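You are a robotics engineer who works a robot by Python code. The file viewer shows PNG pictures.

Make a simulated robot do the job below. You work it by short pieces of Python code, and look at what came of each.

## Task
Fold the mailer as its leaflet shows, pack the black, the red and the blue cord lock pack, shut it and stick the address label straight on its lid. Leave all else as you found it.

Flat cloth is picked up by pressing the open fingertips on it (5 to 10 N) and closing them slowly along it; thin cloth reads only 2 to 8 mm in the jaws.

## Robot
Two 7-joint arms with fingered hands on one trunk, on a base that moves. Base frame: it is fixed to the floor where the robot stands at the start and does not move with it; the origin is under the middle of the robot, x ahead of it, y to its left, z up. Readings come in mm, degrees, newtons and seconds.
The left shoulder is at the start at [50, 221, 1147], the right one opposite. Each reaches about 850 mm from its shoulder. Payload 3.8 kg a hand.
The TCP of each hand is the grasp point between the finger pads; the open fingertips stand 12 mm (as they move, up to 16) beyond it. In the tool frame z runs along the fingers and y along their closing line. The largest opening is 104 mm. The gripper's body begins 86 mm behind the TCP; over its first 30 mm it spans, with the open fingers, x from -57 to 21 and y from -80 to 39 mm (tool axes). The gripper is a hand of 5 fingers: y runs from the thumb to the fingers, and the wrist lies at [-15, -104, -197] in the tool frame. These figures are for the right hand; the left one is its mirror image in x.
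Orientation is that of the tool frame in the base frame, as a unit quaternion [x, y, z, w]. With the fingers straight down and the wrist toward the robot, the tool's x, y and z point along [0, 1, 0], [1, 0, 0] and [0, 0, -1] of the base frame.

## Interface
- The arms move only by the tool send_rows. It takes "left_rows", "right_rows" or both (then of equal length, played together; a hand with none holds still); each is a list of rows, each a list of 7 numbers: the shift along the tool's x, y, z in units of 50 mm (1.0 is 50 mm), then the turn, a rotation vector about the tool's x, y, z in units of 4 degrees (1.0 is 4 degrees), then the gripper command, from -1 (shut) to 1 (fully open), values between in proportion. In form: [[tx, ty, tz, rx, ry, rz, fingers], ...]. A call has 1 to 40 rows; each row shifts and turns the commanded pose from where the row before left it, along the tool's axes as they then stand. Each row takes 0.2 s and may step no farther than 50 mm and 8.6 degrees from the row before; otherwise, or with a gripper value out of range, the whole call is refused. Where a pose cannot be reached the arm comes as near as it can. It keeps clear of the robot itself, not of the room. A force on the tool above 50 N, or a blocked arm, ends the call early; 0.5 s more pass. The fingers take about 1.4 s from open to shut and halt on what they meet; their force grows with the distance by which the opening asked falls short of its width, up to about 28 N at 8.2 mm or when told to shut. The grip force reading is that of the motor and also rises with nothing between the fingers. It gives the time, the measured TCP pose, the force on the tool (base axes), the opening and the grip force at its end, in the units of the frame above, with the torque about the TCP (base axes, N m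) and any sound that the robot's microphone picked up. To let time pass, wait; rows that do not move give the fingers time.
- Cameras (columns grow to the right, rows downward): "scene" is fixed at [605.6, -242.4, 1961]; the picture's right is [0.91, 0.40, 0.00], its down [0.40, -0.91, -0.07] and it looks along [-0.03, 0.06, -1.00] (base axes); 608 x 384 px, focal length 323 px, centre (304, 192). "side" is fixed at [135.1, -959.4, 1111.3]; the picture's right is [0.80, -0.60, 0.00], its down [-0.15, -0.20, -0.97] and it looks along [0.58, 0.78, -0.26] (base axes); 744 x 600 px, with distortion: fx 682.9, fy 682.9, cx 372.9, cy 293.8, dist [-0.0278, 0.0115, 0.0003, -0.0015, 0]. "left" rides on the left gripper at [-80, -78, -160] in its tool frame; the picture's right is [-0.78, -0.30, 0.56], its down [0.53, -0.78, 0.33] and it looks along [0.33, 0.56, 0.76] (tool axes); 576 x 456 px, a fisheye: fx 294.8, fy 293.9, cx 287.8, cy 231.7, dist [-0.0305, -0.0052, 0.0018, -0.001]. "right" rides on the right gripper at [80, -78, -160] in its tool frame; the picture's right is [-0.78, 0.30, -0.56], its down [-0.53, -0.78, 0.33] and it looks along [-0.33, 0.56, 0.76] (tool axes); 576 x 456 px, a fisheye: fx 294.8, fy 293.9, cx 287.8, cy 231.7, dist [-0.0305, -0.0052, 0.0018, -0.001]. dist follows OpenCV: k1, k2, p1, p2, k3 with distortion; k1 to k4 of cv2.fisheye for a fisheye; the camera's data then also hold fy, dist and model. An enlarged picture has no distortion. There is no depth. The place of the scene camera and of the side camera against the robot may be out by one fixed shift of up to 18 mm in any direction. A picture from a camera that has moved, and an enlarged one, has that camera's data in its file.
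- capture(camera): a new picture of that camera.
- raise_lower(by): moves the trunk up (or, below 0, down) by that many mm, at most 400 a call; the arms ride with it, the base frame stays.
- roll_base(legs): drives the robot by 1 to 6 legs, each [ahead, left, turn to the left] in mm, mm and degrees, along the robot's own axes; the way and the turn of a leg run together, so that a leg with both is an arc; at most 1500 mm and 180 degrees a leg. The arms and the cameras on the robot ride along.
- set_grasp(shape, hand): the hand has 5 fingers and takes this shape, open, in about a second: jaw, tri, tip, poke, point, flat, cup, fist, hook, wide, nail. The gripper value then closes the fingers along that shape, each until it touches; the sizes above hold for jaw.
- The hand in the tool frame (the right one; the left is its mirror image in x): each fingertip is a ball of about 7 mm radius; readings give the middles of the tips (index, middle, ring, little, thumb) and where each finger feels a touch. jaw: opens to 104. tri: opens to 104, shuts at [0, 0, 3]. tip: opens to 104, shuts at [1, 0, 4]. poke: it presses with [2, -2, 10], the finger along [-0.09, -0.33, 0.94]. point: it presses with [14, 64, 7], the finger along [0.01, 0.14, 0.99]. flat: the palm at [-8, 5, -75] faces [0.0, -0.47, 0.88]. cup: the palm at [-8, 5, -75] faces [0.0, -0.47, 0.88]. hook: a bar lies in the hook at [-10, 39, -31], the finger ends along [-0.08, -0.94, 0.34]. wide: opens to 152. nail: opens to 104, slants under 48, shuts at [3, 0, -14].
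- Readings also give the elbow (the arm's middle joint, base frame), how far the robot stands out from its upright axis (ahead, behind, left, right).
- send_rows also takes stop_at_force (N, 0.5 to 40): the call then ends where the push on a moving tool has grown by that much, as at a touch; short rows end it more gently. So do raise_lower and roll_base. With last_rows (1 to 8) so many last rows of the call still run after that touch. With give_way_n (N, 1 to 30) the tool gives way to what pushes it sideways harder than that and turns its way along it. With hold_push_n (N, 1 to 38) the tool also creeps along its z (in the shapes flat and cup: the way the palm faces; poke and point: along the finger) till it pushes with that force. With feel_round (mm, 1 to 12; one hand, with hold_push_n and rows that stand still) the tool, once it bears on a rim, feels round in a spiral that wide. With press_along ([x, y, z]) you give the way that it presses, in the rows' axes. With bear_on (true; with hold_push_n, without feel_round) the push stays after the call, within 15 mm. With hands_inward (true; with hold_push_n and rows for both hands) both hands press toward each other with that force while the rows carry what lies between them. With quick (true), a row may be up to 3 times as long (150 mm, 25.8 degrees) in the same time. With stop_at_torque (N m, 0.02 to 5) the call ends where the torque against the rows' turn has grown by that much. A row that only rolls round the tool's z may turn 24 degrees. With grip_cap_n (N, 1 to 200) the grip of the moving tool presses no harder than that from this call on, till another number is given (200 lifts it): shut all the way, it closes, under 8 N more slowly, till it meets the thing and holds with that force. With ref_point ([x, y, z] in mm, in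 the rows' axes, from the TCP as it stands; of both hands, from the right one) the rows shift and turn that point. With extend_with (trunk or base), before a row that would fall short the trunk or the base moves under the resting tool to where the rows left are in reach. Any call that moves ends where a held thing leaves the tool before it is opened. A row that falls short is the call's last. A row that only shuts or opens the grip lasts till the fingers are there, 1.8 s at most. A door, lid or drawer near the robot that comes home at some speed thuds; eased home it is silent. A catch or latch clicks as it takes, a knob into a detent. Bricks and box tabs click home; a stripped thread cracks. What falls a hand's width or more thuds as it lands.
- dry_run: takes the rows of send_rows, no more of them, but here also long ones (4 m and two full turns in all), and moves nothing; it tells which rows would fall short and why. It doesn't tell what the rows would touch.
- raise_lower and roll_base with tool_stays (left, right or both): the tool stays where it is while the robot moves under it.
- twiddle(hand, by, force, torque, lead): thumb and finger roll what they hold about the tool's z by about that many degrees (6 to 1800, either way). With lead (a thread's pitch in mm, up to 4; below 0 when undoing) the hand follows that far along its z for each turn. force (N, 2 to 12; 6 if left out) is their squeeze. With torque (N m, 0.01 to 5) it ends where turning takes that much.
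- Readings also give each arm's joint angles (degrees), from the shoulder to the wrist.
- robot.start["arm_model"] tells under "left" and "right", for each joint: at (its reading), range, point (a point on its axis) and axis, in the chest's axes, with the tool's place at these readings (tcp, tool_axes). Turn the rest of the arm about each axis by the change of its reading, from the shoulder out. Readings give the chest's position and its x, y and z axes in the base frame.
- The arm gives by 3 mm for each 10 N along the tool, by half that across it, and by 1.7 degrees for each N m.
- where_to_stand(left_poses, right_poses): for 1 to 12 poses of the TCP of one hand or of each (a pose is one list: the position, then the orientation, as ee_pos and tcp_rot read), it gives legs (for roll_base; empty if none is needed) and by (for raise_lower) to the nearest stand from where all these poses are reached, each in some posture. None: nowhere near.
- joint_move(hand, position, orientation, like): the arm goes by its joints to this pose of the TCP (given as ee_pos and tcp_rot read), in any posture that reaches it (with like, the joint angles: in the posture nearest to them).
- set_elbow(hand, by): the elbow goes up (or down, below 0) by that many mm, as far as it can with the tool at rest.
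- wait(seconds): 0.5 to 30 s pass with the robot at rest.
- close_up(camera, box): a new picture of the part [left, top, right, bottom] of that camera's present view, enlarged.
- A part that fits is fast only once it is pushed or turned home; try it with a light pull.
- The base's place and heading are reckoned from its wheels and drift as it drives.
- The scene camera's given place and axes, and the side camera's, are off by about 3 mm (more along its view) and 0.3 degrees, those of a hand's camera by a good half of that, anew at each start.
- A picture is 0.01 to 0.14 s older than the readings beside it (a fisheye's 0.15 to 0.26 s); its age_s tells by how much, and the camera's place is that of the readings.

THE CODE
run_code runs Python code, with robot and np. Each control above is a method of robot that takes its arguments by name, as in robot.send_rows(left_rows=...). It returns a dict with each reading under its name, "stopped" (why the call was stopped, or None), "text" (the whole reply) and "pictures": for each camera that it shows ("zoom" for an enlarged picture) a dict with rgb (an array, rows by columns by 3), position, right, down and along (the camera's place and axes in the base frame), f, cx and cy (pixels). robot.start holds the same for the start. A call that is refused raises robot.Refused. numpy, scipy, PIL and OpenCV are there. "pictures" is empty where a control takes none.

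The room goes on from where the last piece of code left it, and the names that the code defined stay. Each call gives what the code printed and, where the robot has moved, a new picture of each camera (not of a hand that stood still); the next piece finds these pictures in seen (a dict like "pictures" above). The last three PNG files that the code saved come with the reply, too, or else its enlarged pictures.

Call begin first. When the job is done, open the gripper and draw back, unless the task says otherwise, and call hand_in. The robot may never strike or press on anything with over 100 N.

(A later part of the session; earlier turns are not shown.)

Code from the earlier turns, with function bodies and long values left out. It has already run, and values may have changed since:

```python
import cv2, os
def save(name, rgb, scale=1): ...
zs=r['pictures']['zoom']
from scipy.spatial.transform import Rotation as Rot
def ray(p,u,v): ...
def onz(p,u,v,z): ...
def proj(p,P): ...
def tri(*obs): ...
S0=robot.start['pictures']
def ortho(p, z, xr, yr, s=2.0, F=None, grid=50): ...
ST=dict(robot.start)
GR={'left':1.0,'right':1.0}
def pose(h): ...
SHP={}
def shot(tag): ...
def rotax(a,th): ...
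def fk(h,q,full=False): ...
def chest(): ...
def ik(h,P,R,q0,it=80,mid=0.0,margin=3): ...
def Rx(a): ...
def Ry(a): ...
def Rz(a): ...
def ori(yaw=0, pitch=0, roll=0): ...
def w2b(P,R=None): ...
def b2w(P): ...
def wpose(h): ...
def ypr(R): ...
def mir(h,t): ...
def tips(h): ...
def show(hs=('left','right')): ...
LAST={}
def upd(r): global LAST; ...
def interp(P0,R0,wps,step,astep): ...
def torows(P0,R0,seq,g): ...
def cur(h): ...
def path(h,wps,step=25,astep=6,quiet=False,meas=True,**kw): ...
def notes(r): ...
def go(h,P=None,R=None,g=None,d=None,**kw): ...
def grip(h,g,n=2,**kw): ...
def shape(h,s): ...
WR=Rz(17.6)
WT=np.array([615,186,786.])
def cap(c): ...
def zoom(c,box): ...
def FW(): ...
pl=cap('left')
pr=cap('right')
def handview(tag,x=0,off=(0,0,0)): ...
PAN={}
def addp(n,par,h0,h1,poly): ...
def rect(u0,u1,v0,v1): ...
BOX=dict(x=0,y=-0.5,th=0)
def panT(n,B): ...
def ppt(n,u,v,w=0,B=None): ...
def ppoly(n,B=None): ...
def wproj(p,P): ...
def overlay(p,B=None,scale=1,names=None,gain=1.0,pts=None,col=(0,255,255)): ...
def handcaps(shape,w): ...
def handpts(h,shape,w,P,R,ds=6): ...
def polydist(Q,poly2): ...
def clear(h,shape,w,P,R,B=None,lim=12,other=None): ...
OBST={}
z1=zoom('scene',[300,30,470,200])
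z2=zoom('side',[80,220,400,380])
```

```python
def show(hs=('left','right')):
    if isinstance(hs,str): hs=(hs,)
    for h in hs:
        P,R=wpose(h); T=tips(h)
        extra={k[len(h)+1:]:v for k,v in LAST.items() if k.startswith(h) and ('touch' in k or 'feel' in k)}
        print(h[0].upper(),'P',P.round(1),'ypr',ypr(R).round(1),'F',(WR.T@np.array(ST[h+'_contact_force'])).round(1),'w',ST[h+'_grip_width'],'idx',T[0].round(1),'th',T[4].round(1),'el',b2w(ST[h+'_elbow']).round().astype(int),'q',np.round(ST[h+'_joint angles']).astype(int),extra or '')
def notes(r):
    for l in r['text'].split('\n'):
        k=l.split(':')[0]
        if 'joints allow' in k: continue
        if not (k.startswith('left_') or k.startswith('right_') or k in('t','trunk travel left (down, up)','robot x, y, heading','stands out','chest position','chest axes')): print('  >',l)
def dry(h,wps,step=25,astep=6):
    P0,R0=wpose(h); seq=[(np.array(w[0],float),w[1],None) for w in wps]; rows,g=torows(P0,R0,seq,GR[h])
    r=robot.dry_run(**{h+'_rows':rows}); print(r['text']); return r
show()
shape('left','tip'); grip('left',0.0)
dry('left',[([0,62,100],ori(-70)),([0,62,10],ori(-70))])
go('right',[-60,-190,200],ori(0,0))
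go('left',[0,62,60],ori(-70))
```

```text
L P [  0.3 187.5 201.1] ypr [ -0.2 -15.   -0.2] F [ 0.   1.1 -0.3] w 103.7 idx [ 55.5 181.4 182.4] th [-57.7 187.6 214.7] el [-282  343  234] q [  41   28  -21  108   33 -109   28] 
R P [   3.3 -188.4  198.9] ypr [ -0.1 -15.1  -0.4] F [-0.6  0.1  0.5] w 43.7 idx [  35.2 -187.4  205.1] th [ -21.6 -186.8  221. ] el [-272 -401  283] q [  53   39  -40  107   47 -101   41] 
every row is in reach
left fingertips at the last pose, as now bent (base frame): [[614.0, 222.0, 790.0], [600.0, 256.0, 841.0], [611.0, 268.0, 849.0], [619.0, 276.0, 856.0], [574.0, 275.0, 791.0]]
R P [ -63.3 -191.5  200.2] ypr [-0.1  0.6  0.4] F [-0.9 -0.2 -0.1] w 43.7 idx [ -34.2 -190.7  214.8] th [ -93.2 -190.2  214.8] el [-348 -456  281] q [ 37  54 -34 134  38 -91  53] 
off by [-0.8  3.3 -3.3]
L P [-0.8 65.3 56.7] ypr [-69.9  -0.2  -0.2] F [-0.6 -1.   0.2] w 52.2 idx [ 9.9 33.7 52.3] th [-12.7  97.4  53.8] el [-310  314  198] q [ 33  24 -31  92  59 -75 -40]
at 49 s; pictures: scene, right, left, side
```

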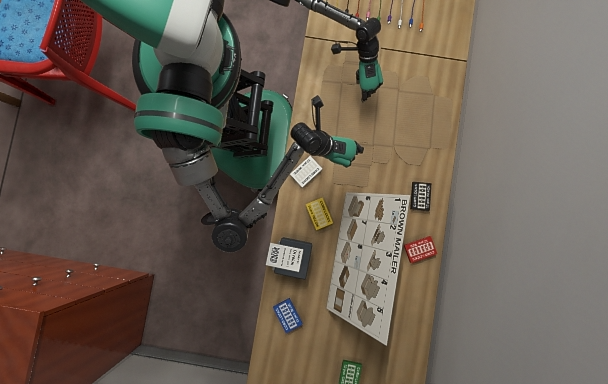

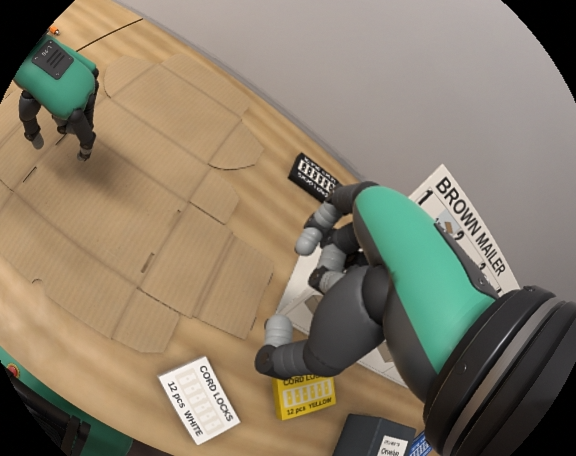

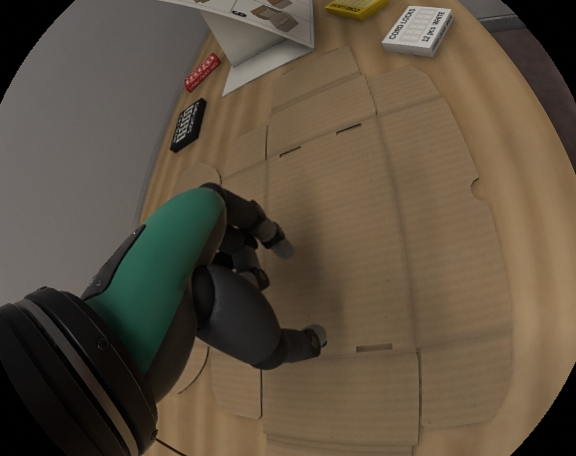

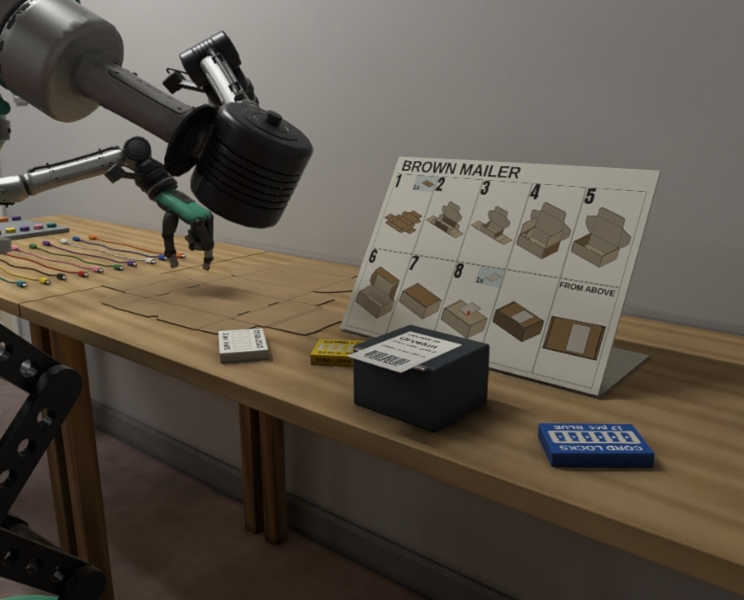

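```python
def goto(h,P,R,g=None,tol=0.8,quiet=False,**kw):
    r=go(h,P,R,g=g,quiet=True,**kw)
    for i in range(2):
        if r['stopped']: break
        p,rr=wpose(h)
        if np.linalg.norm(p-np.array(P))<tol and np.degrees(Rot.from_matrix(rr.T@R).magnitude())<0.5: break
        if np.linalg.norm(p-np.array(P))>12: break
        r=go(h,P,R,quiet=True,**kw)
    if not quiet: show(h)
    return r
goto('left',[0,58,28],ori(-70))
r=go('left',d=[0,0,-25],step=2,stop_at_force=3); print(r['text'])
```

```text
L P [-1.  56.8 26.2] ypr [-69.8  -0.2  -0.3] F [ 0.4 -0.8 -0.8] w 52.2 idx [ 9.8 25.2 21.8] th [-12.9  88.9  23.3] el [-312  310  193] q [ 32  23 -33  88  57 -72 -42] 
STOP stopped in row 12 (left hand): the force on the tool changed by as much as was asked; the commanded pose now lies on the row's line, as far along as the tool got
  > stopped in row 12 (left hand): the force on the tool changed by as much as was asked; the commanded pose now lies on the row's line, as far along as the tool got
L P [-0.1 58.3  9.3] ypr [-69.8  -0.2  -0.3] F [-0.6 -1.5  1.7] w 51.6 idx [10.8 27.8  5.3] th [-12.   90.3   6.4] el [-314  305  188] q [ 31  22 -33  86  57 -70 -44] {'touch': [[-3.1, 35.1, 11.8], None, None, None, None]}
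t: 54.1
left_ee_pos: [597.3, 241.5, 795.3]
left_tcp_rot: [0.946, 0.324, -0.003, -0.001]
left_contact_force: [-0.1, -1.6, 1.7]
left_torque: [-0.07, 0.01, -0.01]
left_grip_width: 51.6
left_gripper_force: 0.1
left_shape: tip
left_fingertips: [[-0.3, 32.4, 3.9], [9.2, -3.6, -46.9], [24.9, -7.0, -55.5], [36.2, -8.3, -62.0], [-0.1, -34.2, 3.0]]
left_touch: [[-3.1, 35.1, 11.8], -, -, -, -]
left_joint angles: [31.3, 22.5, -33.2, 85.8, 57.3, -69.9, -43.5]
left_elbow: [223.2, 382.1, 974.1]
right_ee_pos: [615.0, -15.2, 985.9]
right_tcp_rot: [0.592, 0.806, 0.003, -0.003]
right_contact_force: [-0.2, -0.5, 0.1]
right_torque: [0.01, -0.02, -0.02]
right_grip_width: 43.7
right_gripper_force: 0.1
right_shape: nail
right_fingertips: [[1.0, 29.2, -14.3], [-9.0, -3.3, -47.3], [-25.2, -6.3, -54.7], [-36.8, -7.4, -61.2], [1.4, -29.8, -14.9]]
right_joint angles: [36.9, 53.8, -34.2, 133.6, 38.5, -91.3, 52.9]
right_elbow: [423.0, -355.3, 1065.8]
left joints allow a turn about the tool's z of: [90.0, -120.0]
trunk travel left (down, up): [-285.0, 172.0]
robot x, y, heading: [144.5, 31.0, 17.8]
stands out: [563.0, 364.0, 395.0, 523.0]
chest position: [138.2, 23.7, 1213.3]
chest axes: [[0.952, 0.2957, -0.0789], [-0.2966, 0.955, 0.0001], [0.0753, 0.0233, 0.9969]]
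stopped in row 12 (left hand): the force on the tool changed by as much as was asked; the commanded pose now lies on the row's line, as far along as the tool got
at 54 s; pictures: scene, left, side
```

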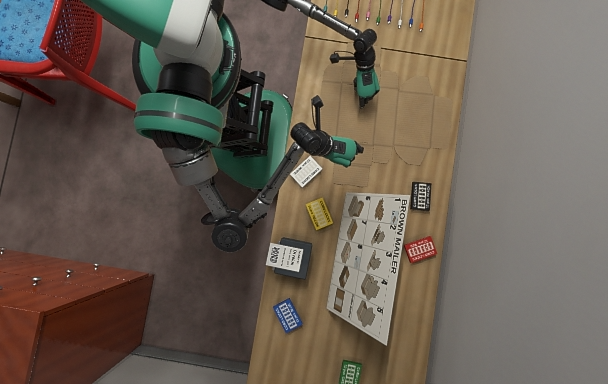

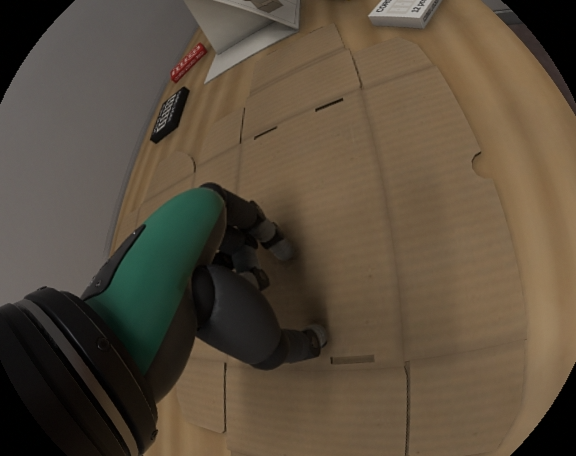

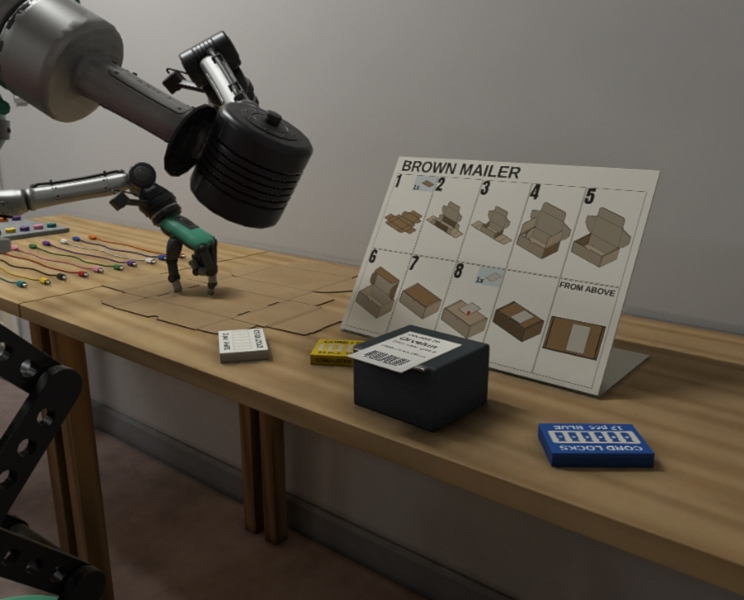

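```python
WT[2]=780.5
def press(h,N,n=6,bear=True):
    kw=dict(hold_push_n=N); 
    if bear: kw['bear_on']=True
    r=upd(robot.send_rows(**{h+'_rows':[[0,0,0,0,0,0,GR[h]]]*n},**kw)); notes(r); show(h); return r
press('left',12)
save('a.png',ortho(pl,3,(-200,380),(-300,300),s=2,F=FW()))
save('b.png',ortho(pr,3,(-200,380),(-300,300),s=2,F=FW()))
pl2=cap('left')
save('c.png',ortho(pl2,3,(-200,200),(-300,300),s=2,F=FW()))
```

```text
L P [ 0.4 58.3 14.6] ypr [-69.9   0.2  -0.2] F [-2.5  1.2 11.4] w 51.2 idx [11.2 27.8 10.8] th [-11.5  90.4  11.5] el [-314  305  194] q [ 31  22 -33  86  58 -70 -44] {'touch': [[-3.0, 35.5, 11.1], None, None, None, [-3.2, -38.0, 12.8]]}
at 56 s; pictures: scene, side, a.png, b.png, c.png
```

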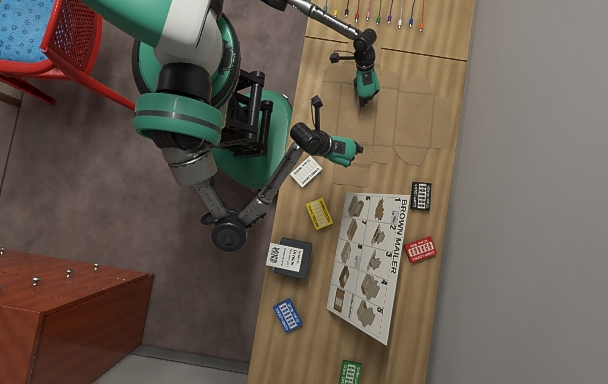

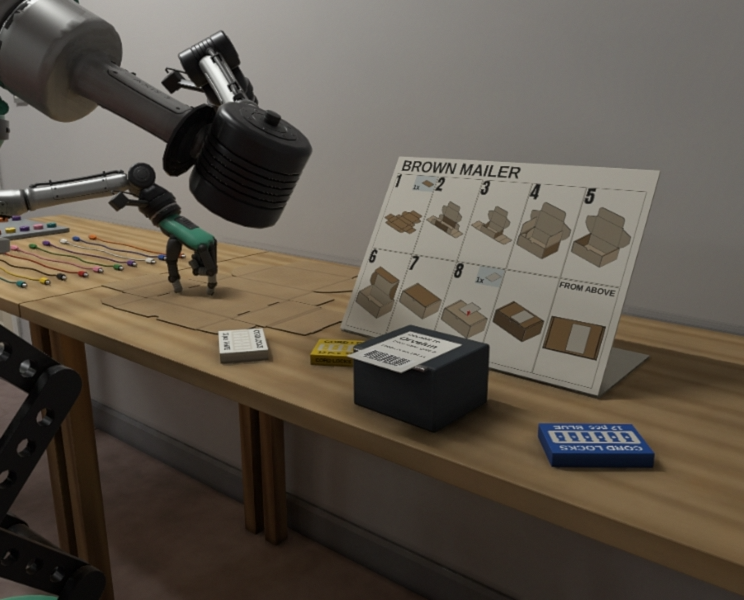

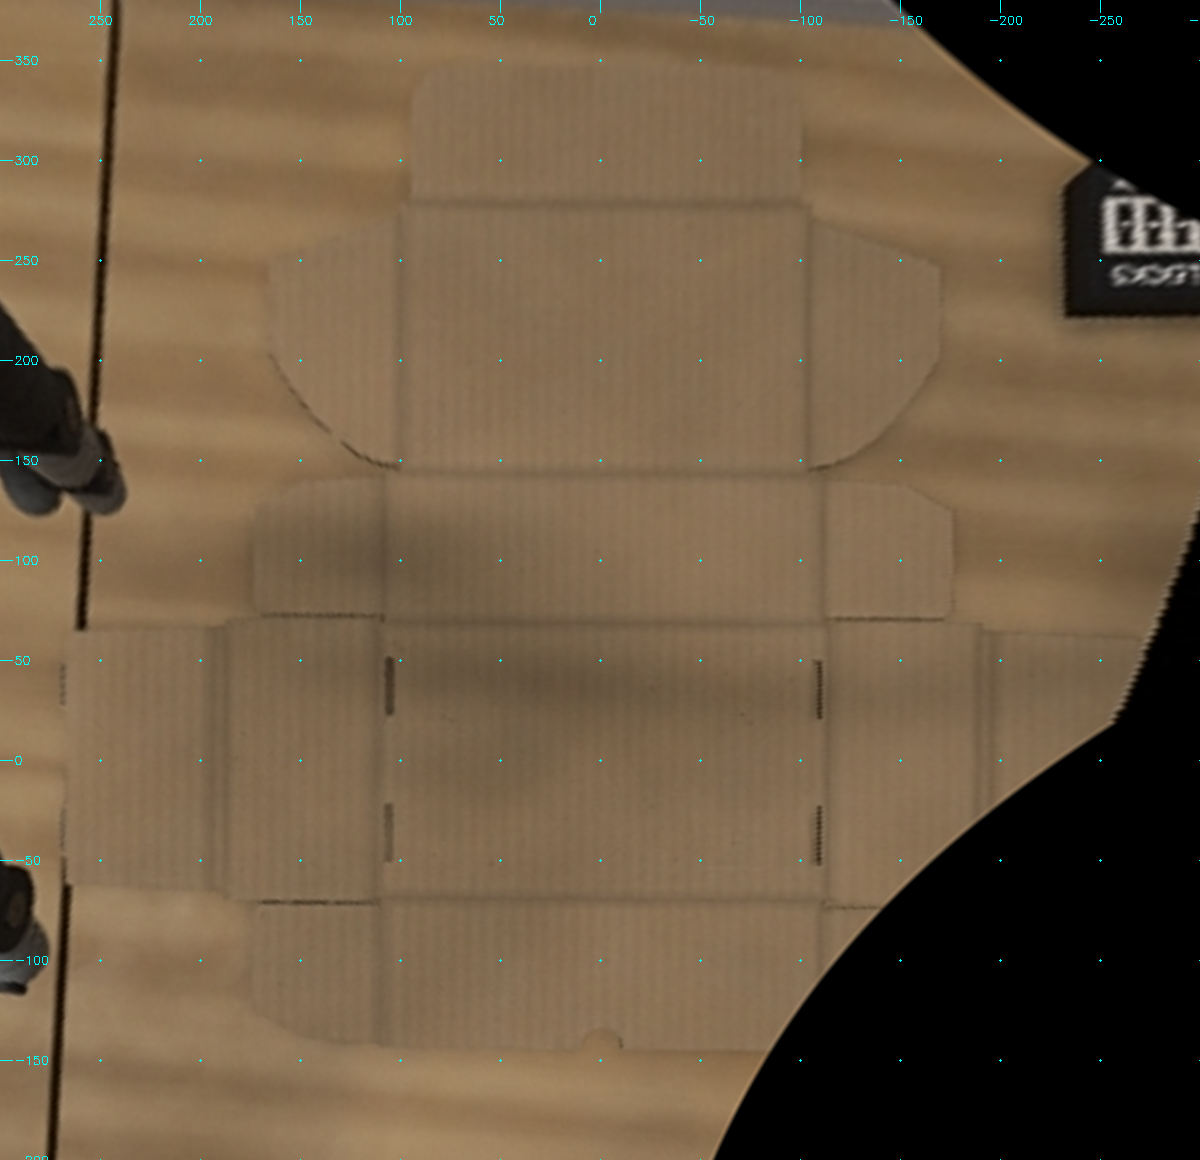

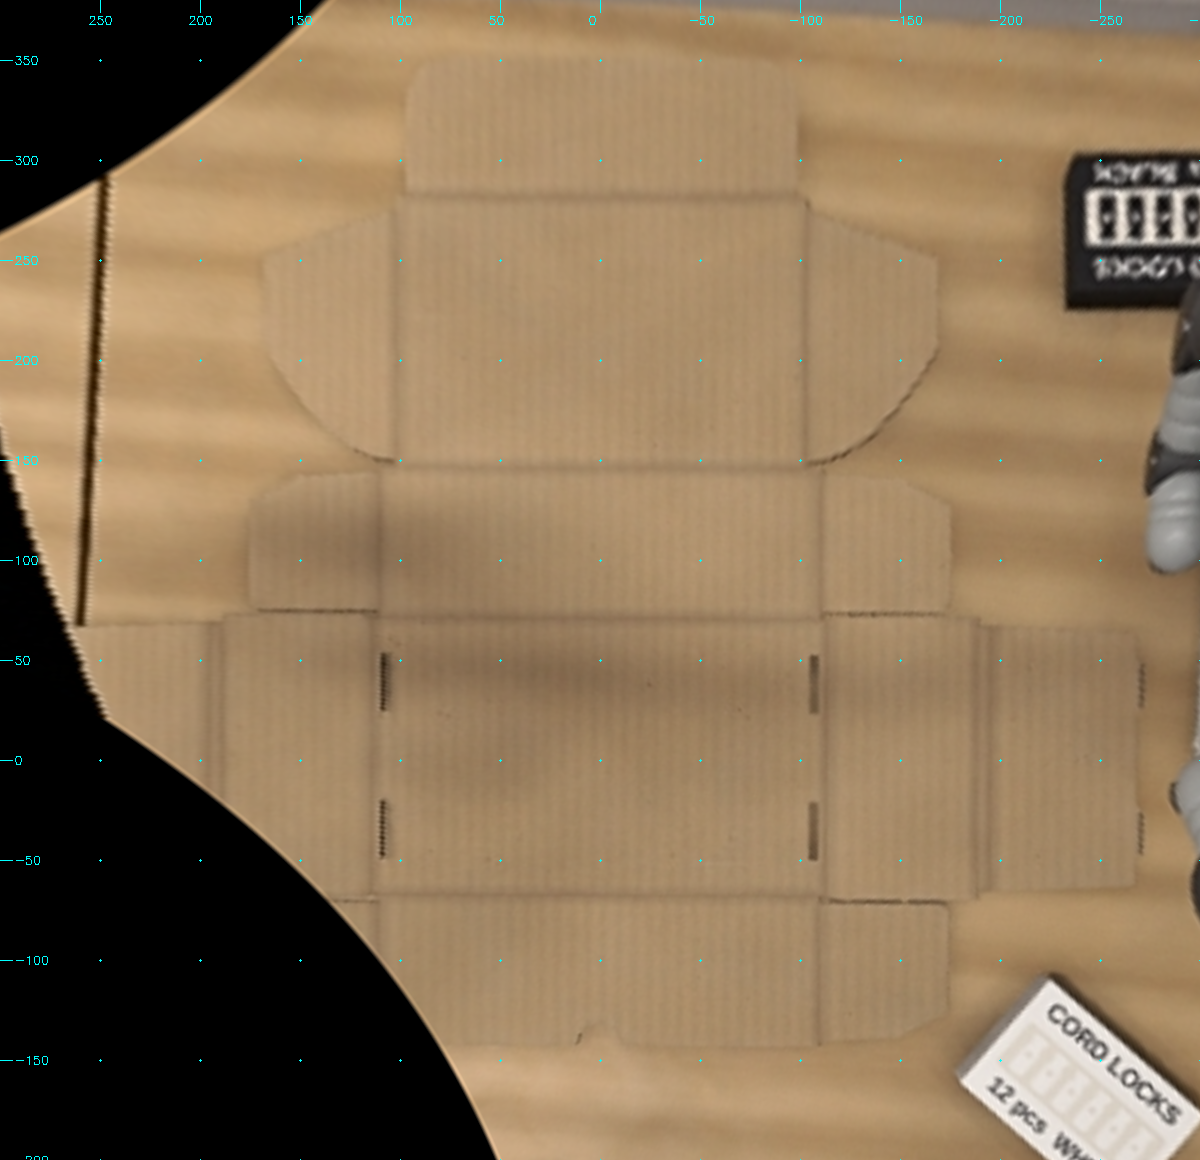

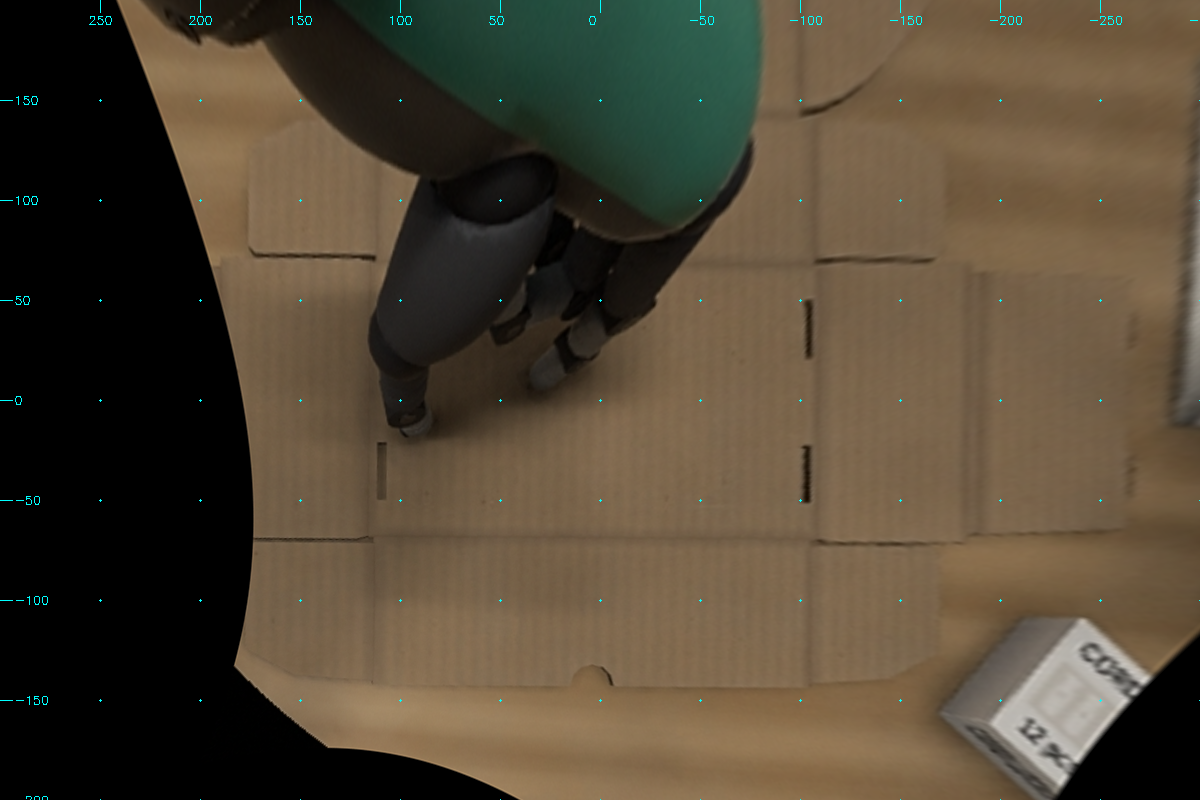

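```python
from scipy.optimize import least_squares
BOX=dict(x=0,y=0.3,th=-0.4)
sl=[ppt('floor',-36.5,106.5,1.5),ppt('floor',36.5,106.5,1.5),ppt('floor',-36.5,-106.5,1.5),ppt('floor',36.5,-106.5,1.5)]
def resid(x,pp,uv,pts):
    q=dict(pp); q['position']=pp['position']+x
    return (wproj(q,np.array(pts))-((np.array(uv)+0.5)/2-0.5)).ravel()
uvs=[(441,213),(535,223),(414,483),(508,494)]; uvd=[(392,577),(534,541),(764,664),(901,621)]
s=least_squares(lambda x:np.r_[resid(x[:3],zs,uvs,sl),resid(x[3:],z2,uvd,sl),(x[:3]-x[3:])/8],np.zeros(6)); print(s.x,s.fun)
CAMOFF={'scene':s.x[:3],'side':s.x[3:]}
def fixp(c,p):
    p=dict(p); 
    if c in CAMOFF: p['position']=p['position']+CAMOFF[c]
    return p
def cap(c): return fixp(c,robot.capture(camera=c)['pictures'][c])
def zoom(c,box): return fixp(c,robot.close_up(camera=c,box=[int(b) for b in box])['pictures']['zoom'])
# leaflet board as an obstacle
sc=fixp('scene',S0['scene']); sd=fixp('side',S0['side'])
LF=[b2w(tri((sc,*a),(sd,*b))[0]) for a,b in(((346,192),(341,329)),((409,195),(400,156)),((387,346),(661,171)),((328,311),(600,396)))]
print(np.array(LF))
e1=LF[3]-LF[0]; e1/=np.linalg.norm(e1); e2=LF[1]-LF[0]; e2-=e1*(e2@e1); e2/=np.linalg.norm(e2); Rl=np.c_[e1,e2,np.cross(e1,e2)]
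OBST['leaflet']=(Rl,LF[0],((np.array(LF)-LF[0])@Rl)[:,:2])
def at(h,tp,Pw,R):  # TCP position so that tool point tp lies at Pw
    return np.array(Pw,float)-R@np.array(tp,float)
shape('right','tip'); grip('right',1.0,3); print(ST['right_fingertips'])
TH=np.array(ST['right_fingertips'][4])
LH=('left','tip',51,*wpose('left'))
for a in (0,30,60,90,120):
    B={**BOX,'front':a}; R=ori(15,20); Q=ppt('front',-148 if a==0 else -135,-60,7 if a==0 else -9,B=B)
    print(a,Q,clear('right','tip',103,at('right',TH,Q,R),R,B,other=LH))
dry('right',[(at('right',TH,[-160,-60,80],R),R),(at('right',TH,[-160,-60,8],R),R)])
```

```text
[-19.02   7.95  -5.32  -9.56  11.24  -1.01] [ 0.53  0.11  0.37  0.45 -0.77 -0.27 -0.35 -0.29  0.26 -0.25  1.03 -0.1  -1.42  0.23  0.38  0.02 -1.18 -0.41 -0.54]
[[ -10.86 -294.98    3.35]
 [ 135.28 -305.78  263.26]
 [ 110.55 -722.44  261.9 ]
 [ -34.59 -716.3     5.06]]
[[-0.2, 54.4, 3.8], [-9.0, -3.3, -47.3], [-25.2, -6.3, -54.7], [-36.8, -7.4, -61.2], [0.2, -59.2, 1.6]]
0 [-148.42  -58.67    8.5 ] {'front': ('t', -1), 'table': ('t', 0)}
30 [-130.94  -58.79   27.21] {'front': ('t', -9)}
60 [-109.71  -58.94   55.02] {'front': ('t', -5)}
90 [-77.42 -59.16  68.5 ] {'front': ('t', -1)}
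120 [-42.71 -59.4   64.02] {'front': ('t', -2)}
every row is in reach
right fingertips at the last pose, as now bent (base frame): [[572.0, 138.0, 824.0], [516.0, 91.0, 853.0], [520.0, 75.0, 859.0], [524.0, 63.0, 864.0], [481.0, 81.0, 789.0]]
at 58 s; pictures: scene, right, side
```

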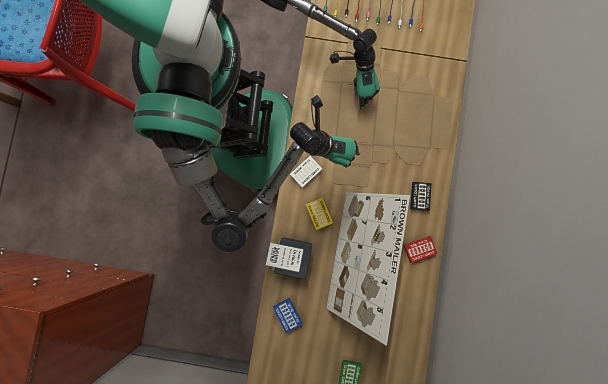

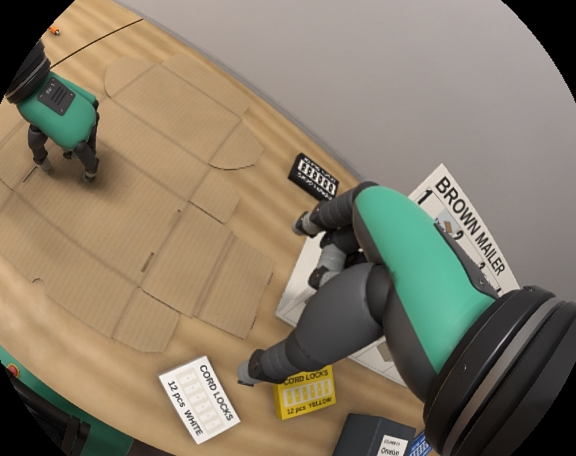

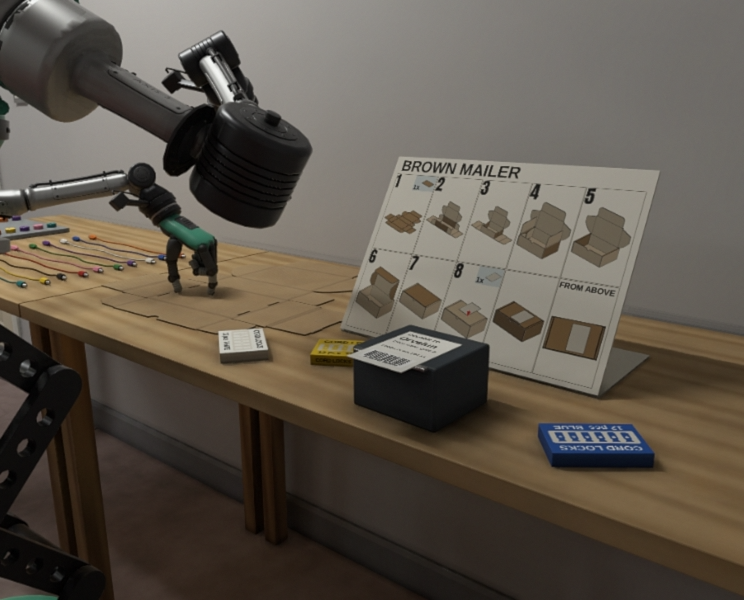

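```python
R=ori(20,18)
go('right',at('right',TH,[-160,-50,90],R),R)
goto('right',at('right',TH,[-160,-50,25],R),R)
r=go('right',d=[0,0,-22],step=2,stop_at_force=2)
def zat(c,P,half=60,scale=1.5,gain=1.0,name=None,B=None,ov=False):
    p=fixp(c,CAMS[c]) if c in CAMS else cap(c)
    u,v=wproj(p,P)[0]; H,Wd=p['rgb'].shape[:2]
    box=[max(0,u-half),max(0,v-half),min(Wd,u+half),min(H,v+half)]
    z=zoom(c,box)
    im=overlay(z,B,scale,None if ov is True else (ov or []),gain)
    if name: save(name,im)
    return z
CAMS={'scene':S0['scene'],'side':S0['side']}
z=zat('side',[-150,-50,15],60,gain=1.6,name='a.png'); z=zat('right',[-150,-50,5],60,name='b.png')
```

```text
R P [-106.1  -31.4  109.8] ypr [20.2 18.   0.1] F [-0.4  0.1  0.3] w 94.1 idx [-55.8 -12.3 123. ] th [-158.5  -50.4   90. ] el [-369 -404  214] q [ 25  41 -60 134  -5 -69  55] 
R P [-108.6  -30.7   44.1] ypr [19.6 18.1 -0. ] F [-0.3 -0.3  0.6] w 96.8 idx [-56.9 -13.   58.9] th [-161.2  -49.3   24.2] el [-389 -398  200] q [ 20  40 -63 125 -14 -60  59] 
STOP stopped in row 9 (right hand): the force on the tool changed by as much as was asked; the commanded pose now lies on the row's line, as far along as the tool got
  > stopped in row 9 (right hand): the force on the tool changed by as much as was asked; the commanded pose now lies on the row's line, as far along as the tool got
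R P [-108.8  -30.6   26.1] ypr [19.6 17.9 -0.1] F [-0.1 -0.2  1. ] w 96.9 idx [-57.  -12.9  40.7] th [-161.   -49.6    7.1] el [-391 -397  198] q [ 19  40 -64 123 -16 -58  61]
at 71 s; pictures: scene, right, left, side, a.png, b.png
```

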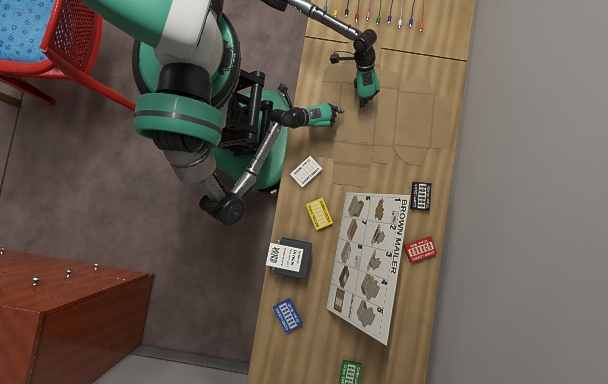

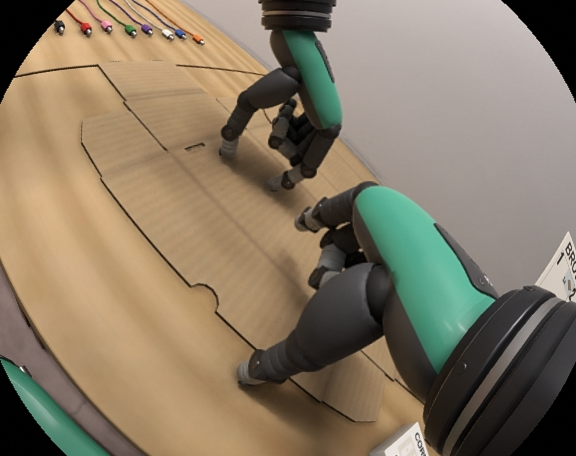

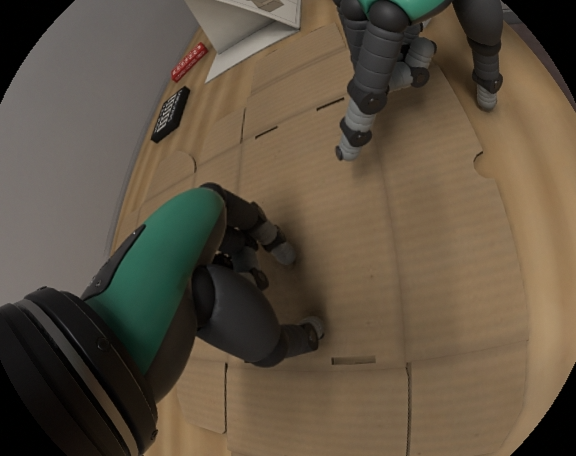

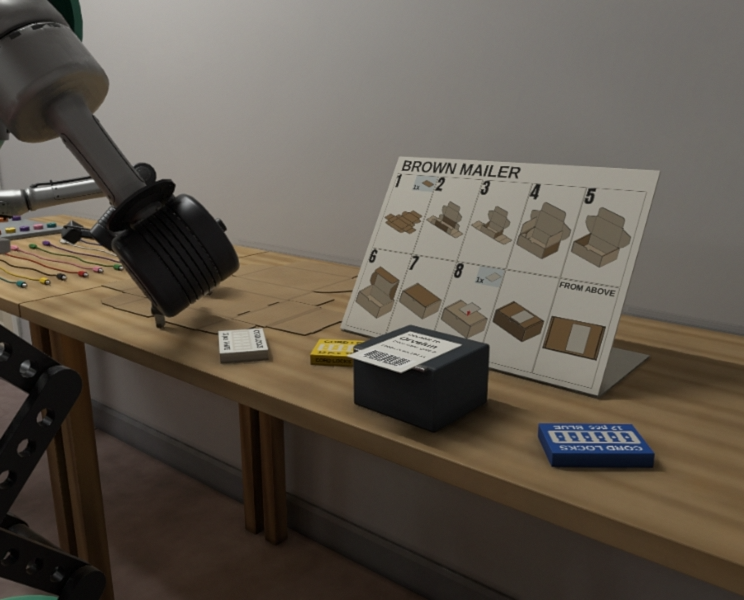

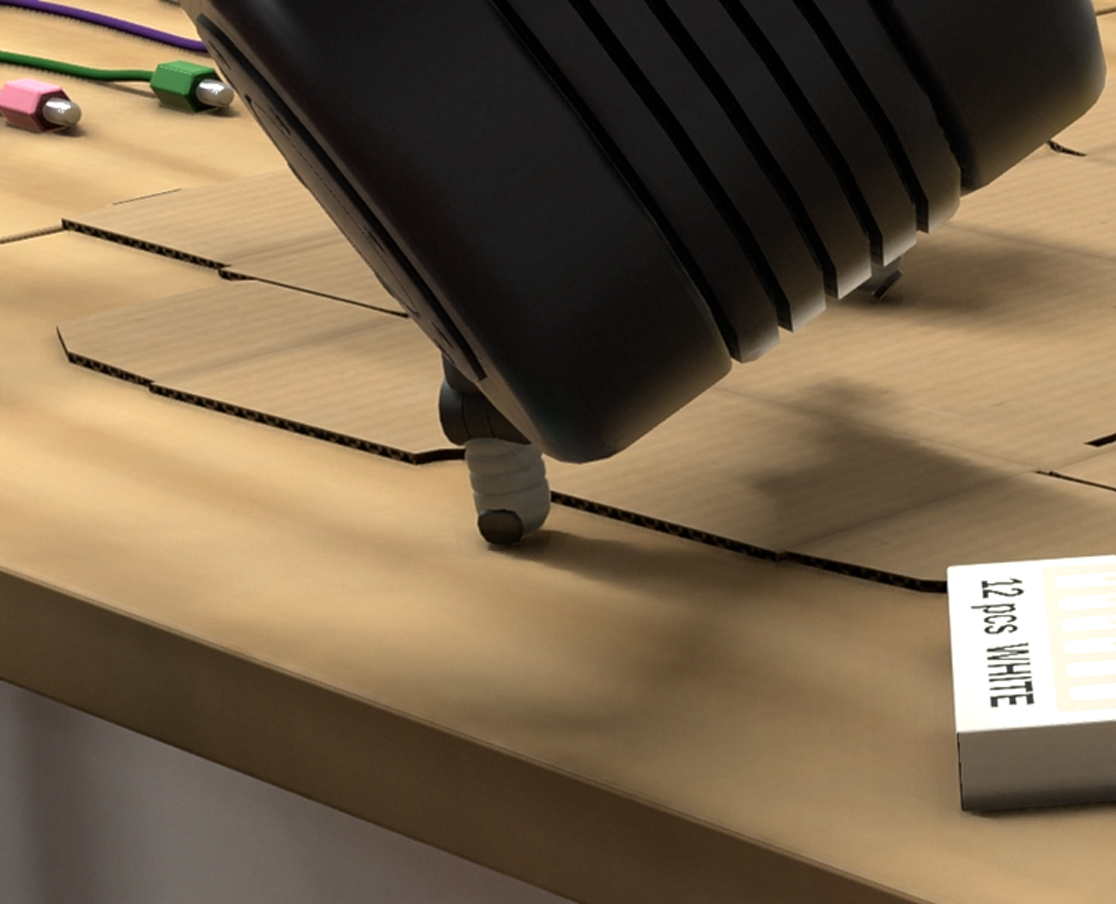

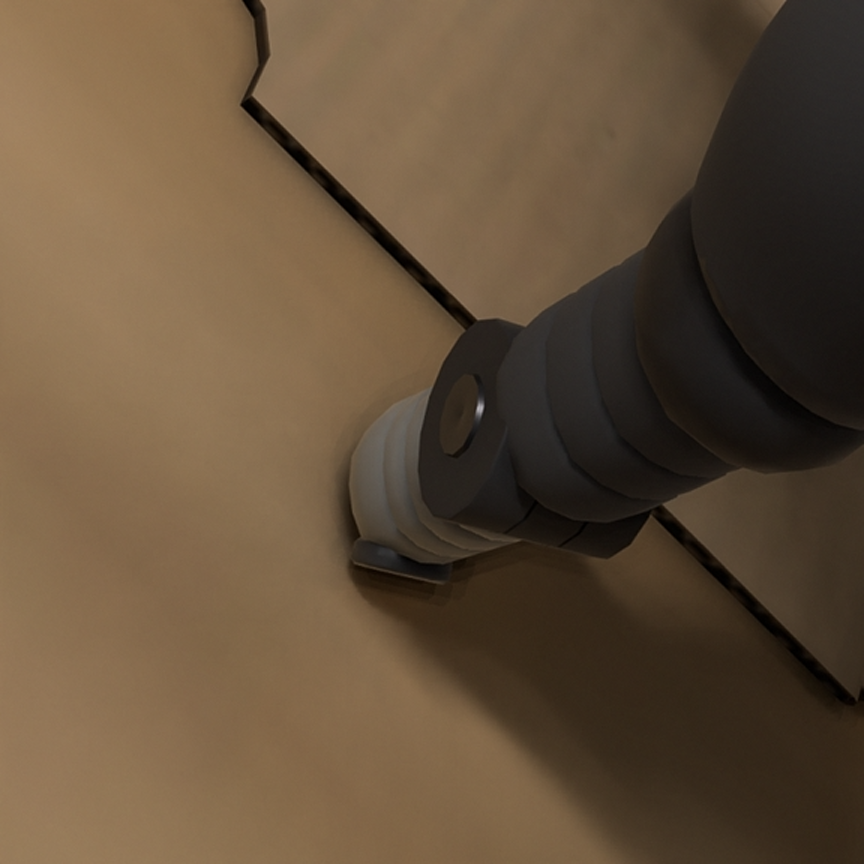

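```python
def rel(h,ds,step=2,astep=3,rot=None,**kw):
    # relative steps in the work frame from the commanded pose
    P0,R0=wpose(h); wps=[]; P=P0.copy()
    for d in np.atleast_2d(ds): P=P+np.array(d,float); wps.append((P.copy(),R0))
    return path(h,wps,step=step,astep=astep,**kw)
rel('right',[0,0,0.8])
rel('right',[18,0,0],step=1.5,stop_at_force=4)
rel('right',[1.5,0,0])
rel('right',[[0.5,0,5],[1,0,5]],step=1.5)
show('left')
z=zat('side',[-150,-50,15],60,gain=1.6,name='a.png'); z=zat('right',[-150,-50,5],60,name='b.png')
```

```text
R P [-109.3  -30.8   26.3] ypr [19.5 18.1 -0.1] F [ 0.2  0.  -0.6] w 96.8 idx [-57.6 -13.2  41.1] th [-161.5  -49.6    7.1] el [-395 -395  196] q [ 19  40 -64 123 -16 -58  61] 
R P [-92.7 -29.9  28.9] ypr [19.5 18.1 -0.1] F [ 0.2 -1.   0.4] w 96.8 idx [-41.  -12.3  43.7] th [-144.9  -48.7    9.7] el [-380 -395  198] q [ 21  39 -63 121 -14 -57  60] 
R P [-90.6 -31.   30. ] ypr [19.5 18.1 -0.1] F [ 0.6 -0.5  0.1] w 97.1 idx [-38.9 -13.5  44.8] th [-144.4  -50.3   10.9] el [-384 -395  198] q [ 21  38 -63 120 -13 -57  60] 
R P [-88.4 -32.4  38.5] ypr [19.5 18.1 -0.1] F [0.6 0.1 0.5] w 96.8 idx [-36.7 -14.8  53.3] th [-141.9  -50.2   18.7] el [-383 -393  204] q [ 22  39 -62 122 -12 -58  59] 
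L P [ 0.4 58.  13.2] ypr [-69.8  -0.   -0.1] F [-0.4  0.2 11.9] w 45.1 idx [ 9.3 30.4 10.8] th [-8.6 84.2 10.6] el [-316  306  196] q [ 31  22 -33  86  57 -70 -44] {'touch': [[-4.0, 30.1, 9.9], None, None, None, [-3.5, -32.2, 12.3]]}
at 82 s; pictures: scene, right, side, a.png, b.png
```

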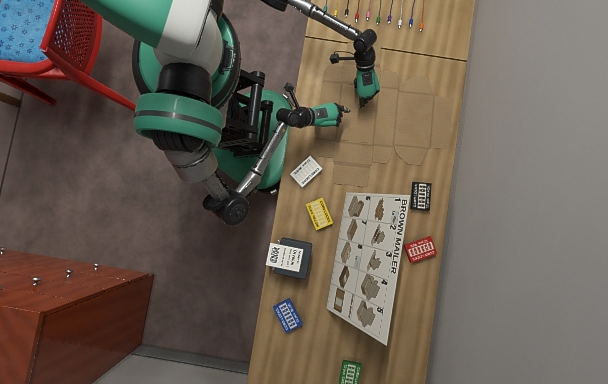

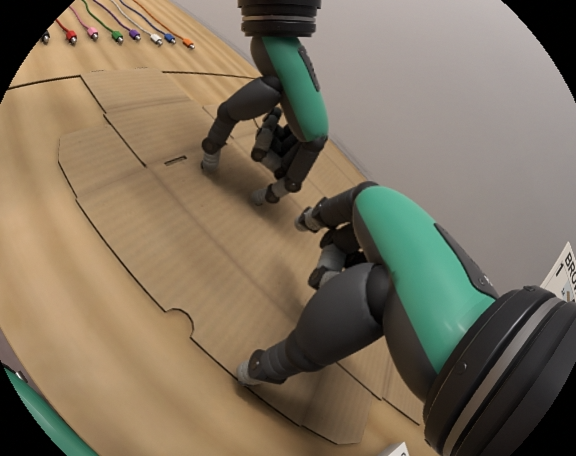

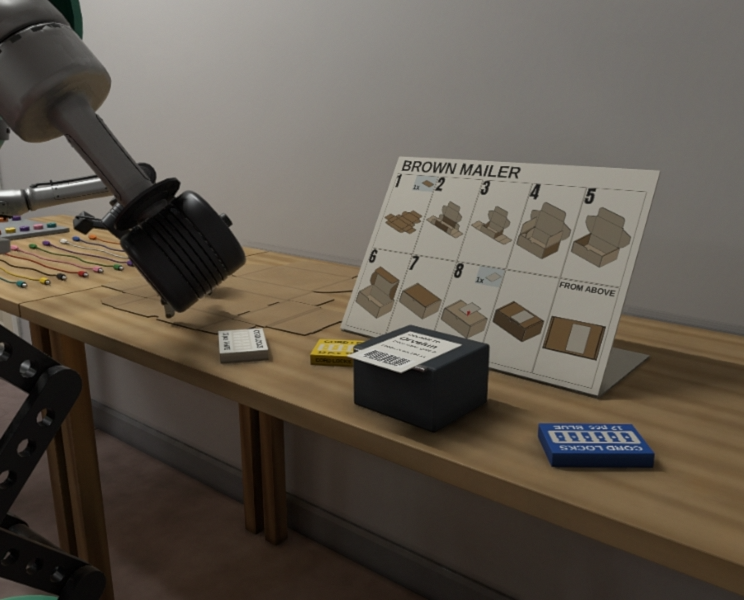

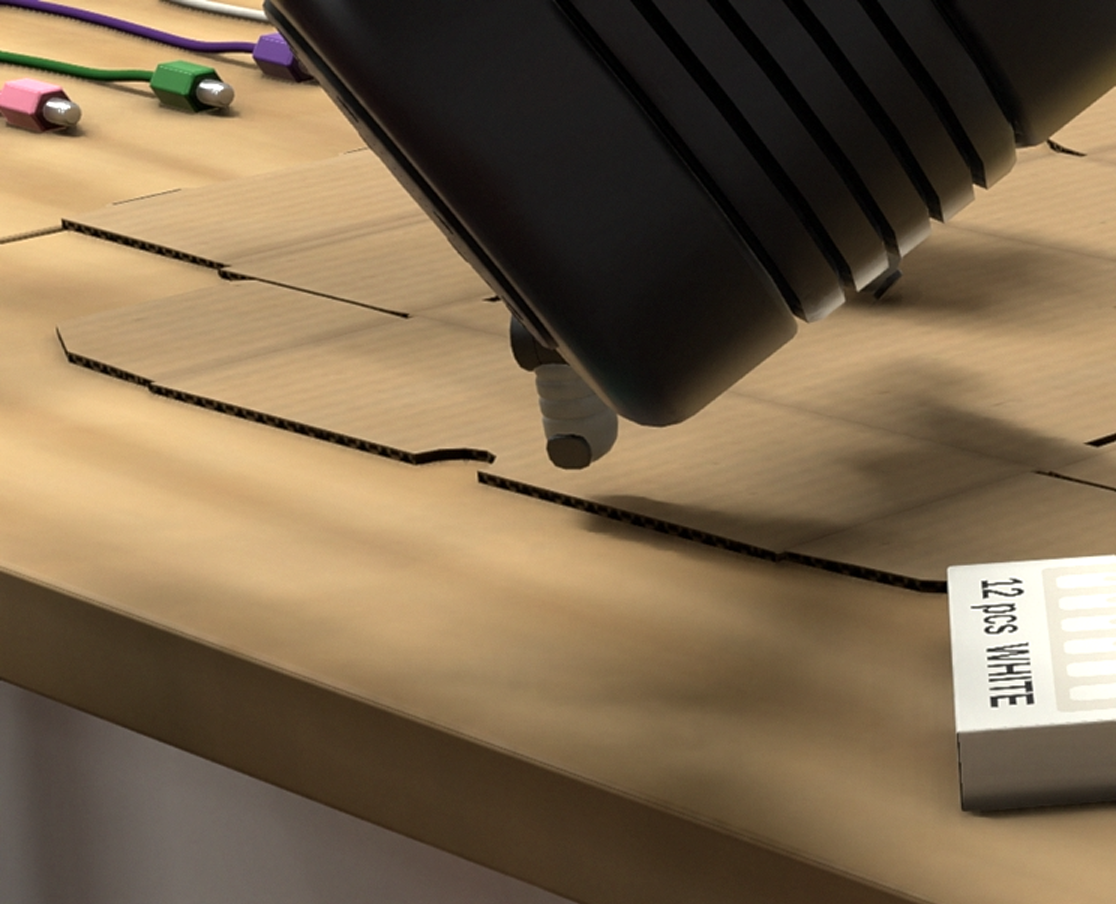

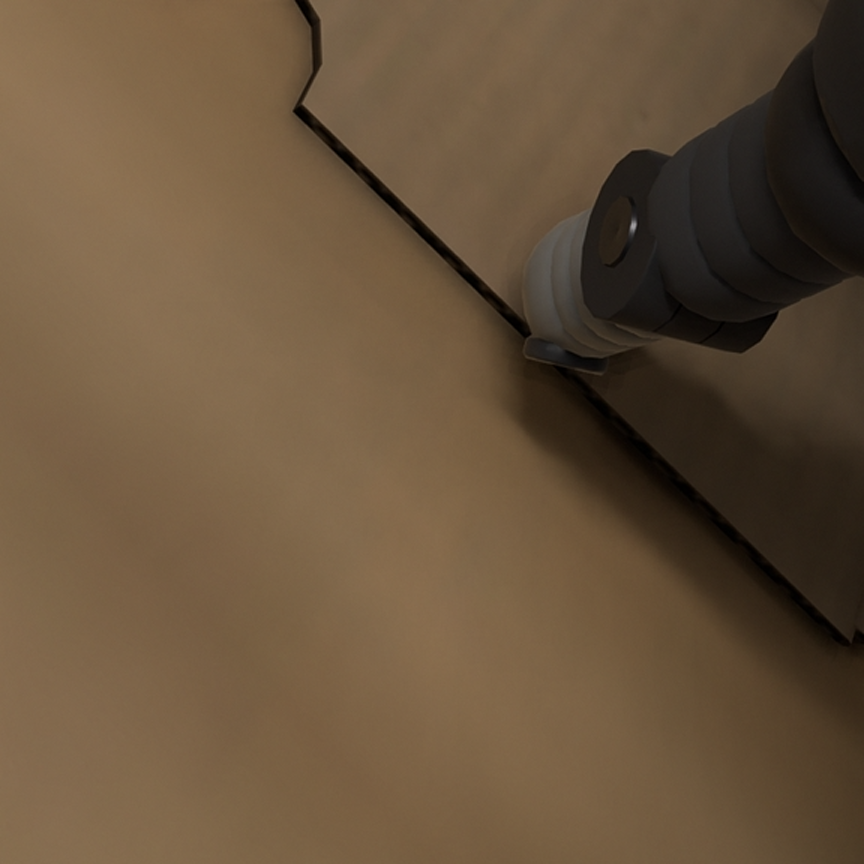

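```python
def pdir(h,d): return [float(x) for x in wpose(h)[1].T@np.array(d,float)]
rel('right',[[-14,0,0],[0,0,-6]],step=5)
rel('right',[0,0,-8],step=1.5,stop_at_force=2)
for i in range(5):
    rel('right',[2,0,0],step=1,hold_push_n=2,press_along=pdir('right',[0,0,-1]))
    if (WR.T@np.array(ST['right_contact_force']))[0]<-5: break
z=zat('side',[-150,-50,15],60,gain=1.6,name='a.png'); z=zat('right',[-150,-50,5],60,name='b.png')
```

```text
R P [-102.3  -32.2   34. ] ypr [19.5 18.1 -0.1] F [0.1 0.3 1. ] w 96.8 idx [-50.6 -14.6  48.8] th [-155.8  -49.9   14.2] el [-390 -396  198] q [ 20  39 -63 123 -14 -58  60] 
STOP stopped in row 6 (right hand): the force on the tool changed by as much as was asked; the commanded pose now lies on the row's line, as far along as the tool got
  > stopped in row 6 (right hand): the force on the tool changed by as much as was asked; the commanded pose now lies on the row's line, as far along as the tool got
R P [-103.8  -30.8   27.3] ypr [19.6 17.9 -0. ] F [-0.5  0.6  0.5] w 96.7 idx [-52.  -13.1  41.9] th [-156.9  -49.5    8.2] el [-390 -395  195] q [ 19  39 -63 122 -15 -58  60] {'touch': [None, None, None, None, [3.7, -67.3, 6.8]]}
R P [-101.9  -30.5   26.9] ypr [19.6 17.8 -0.1] F [-0.4  0.2  2. ] w 94.0 idx [-50.2 -12.8  41.4] th [-152.6  -48.9    7. ] el [-390 -397  198] q [ 19  39 -63 122 -15 -58  60] {'touch': [None, None, None, None, [4.1, -64.4, 8.0]]}
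R P [-99.8 -30.9  26.9] ypr [19.6 17.8 -0.1] F [-0.8 -0.5  2.6] w 92.5 idx [-48.1 -13.1  41.4] th [-149.3  -47.9    7.8] el [-388 -393  198] q [ 20  39 -63 121 -14 -57  60] {'touch': [None, None, None, None, [5.0, -62.9, 7.6]]}
R P [-97.3 -30.1  27.3] ypr [19.6 17.9 -0. ] F [-0.5  0.5  0.5] w 92.5 idx [-45.5 -12.4  41.9] th [-146.8  -48.     8.4] el [-392 -391  198] q [ 20  38 -63 121 -14 -57  60] {'touch': [None, None, None, None, [3.6, -62.5, 8.7]]}
R P [-96.9 -30.6  26.9] ypr [19.6 17.8 -0.1] F [-1.3  0.4  2. ] w 94.7 idx [-45.2 -12.9  41.4] th [-149.   -49.3    8. ] el [-388 -393  196] q [ 20  38 -63 121 -14 -57  60] {'touch': [None, None, None, None, [3.6, -66.3, 7.9]]}
R P [-94.6 -31.9  27.2] ypr [19.5 17.6 -0.1] F [-1.3 -0.1  2.8] w 92.5 idx [-42.8 -14.3  41.6] th [-145.5  -49.2    8.7] el [-387 -395  200] q [ 20  38 -62 120 -14 -57  59] {'touch': [None, None, None, None, [3.2, -60.2, 8.3]]}
at 95 s; pictures: scene, right, side, a.png, b.png
```

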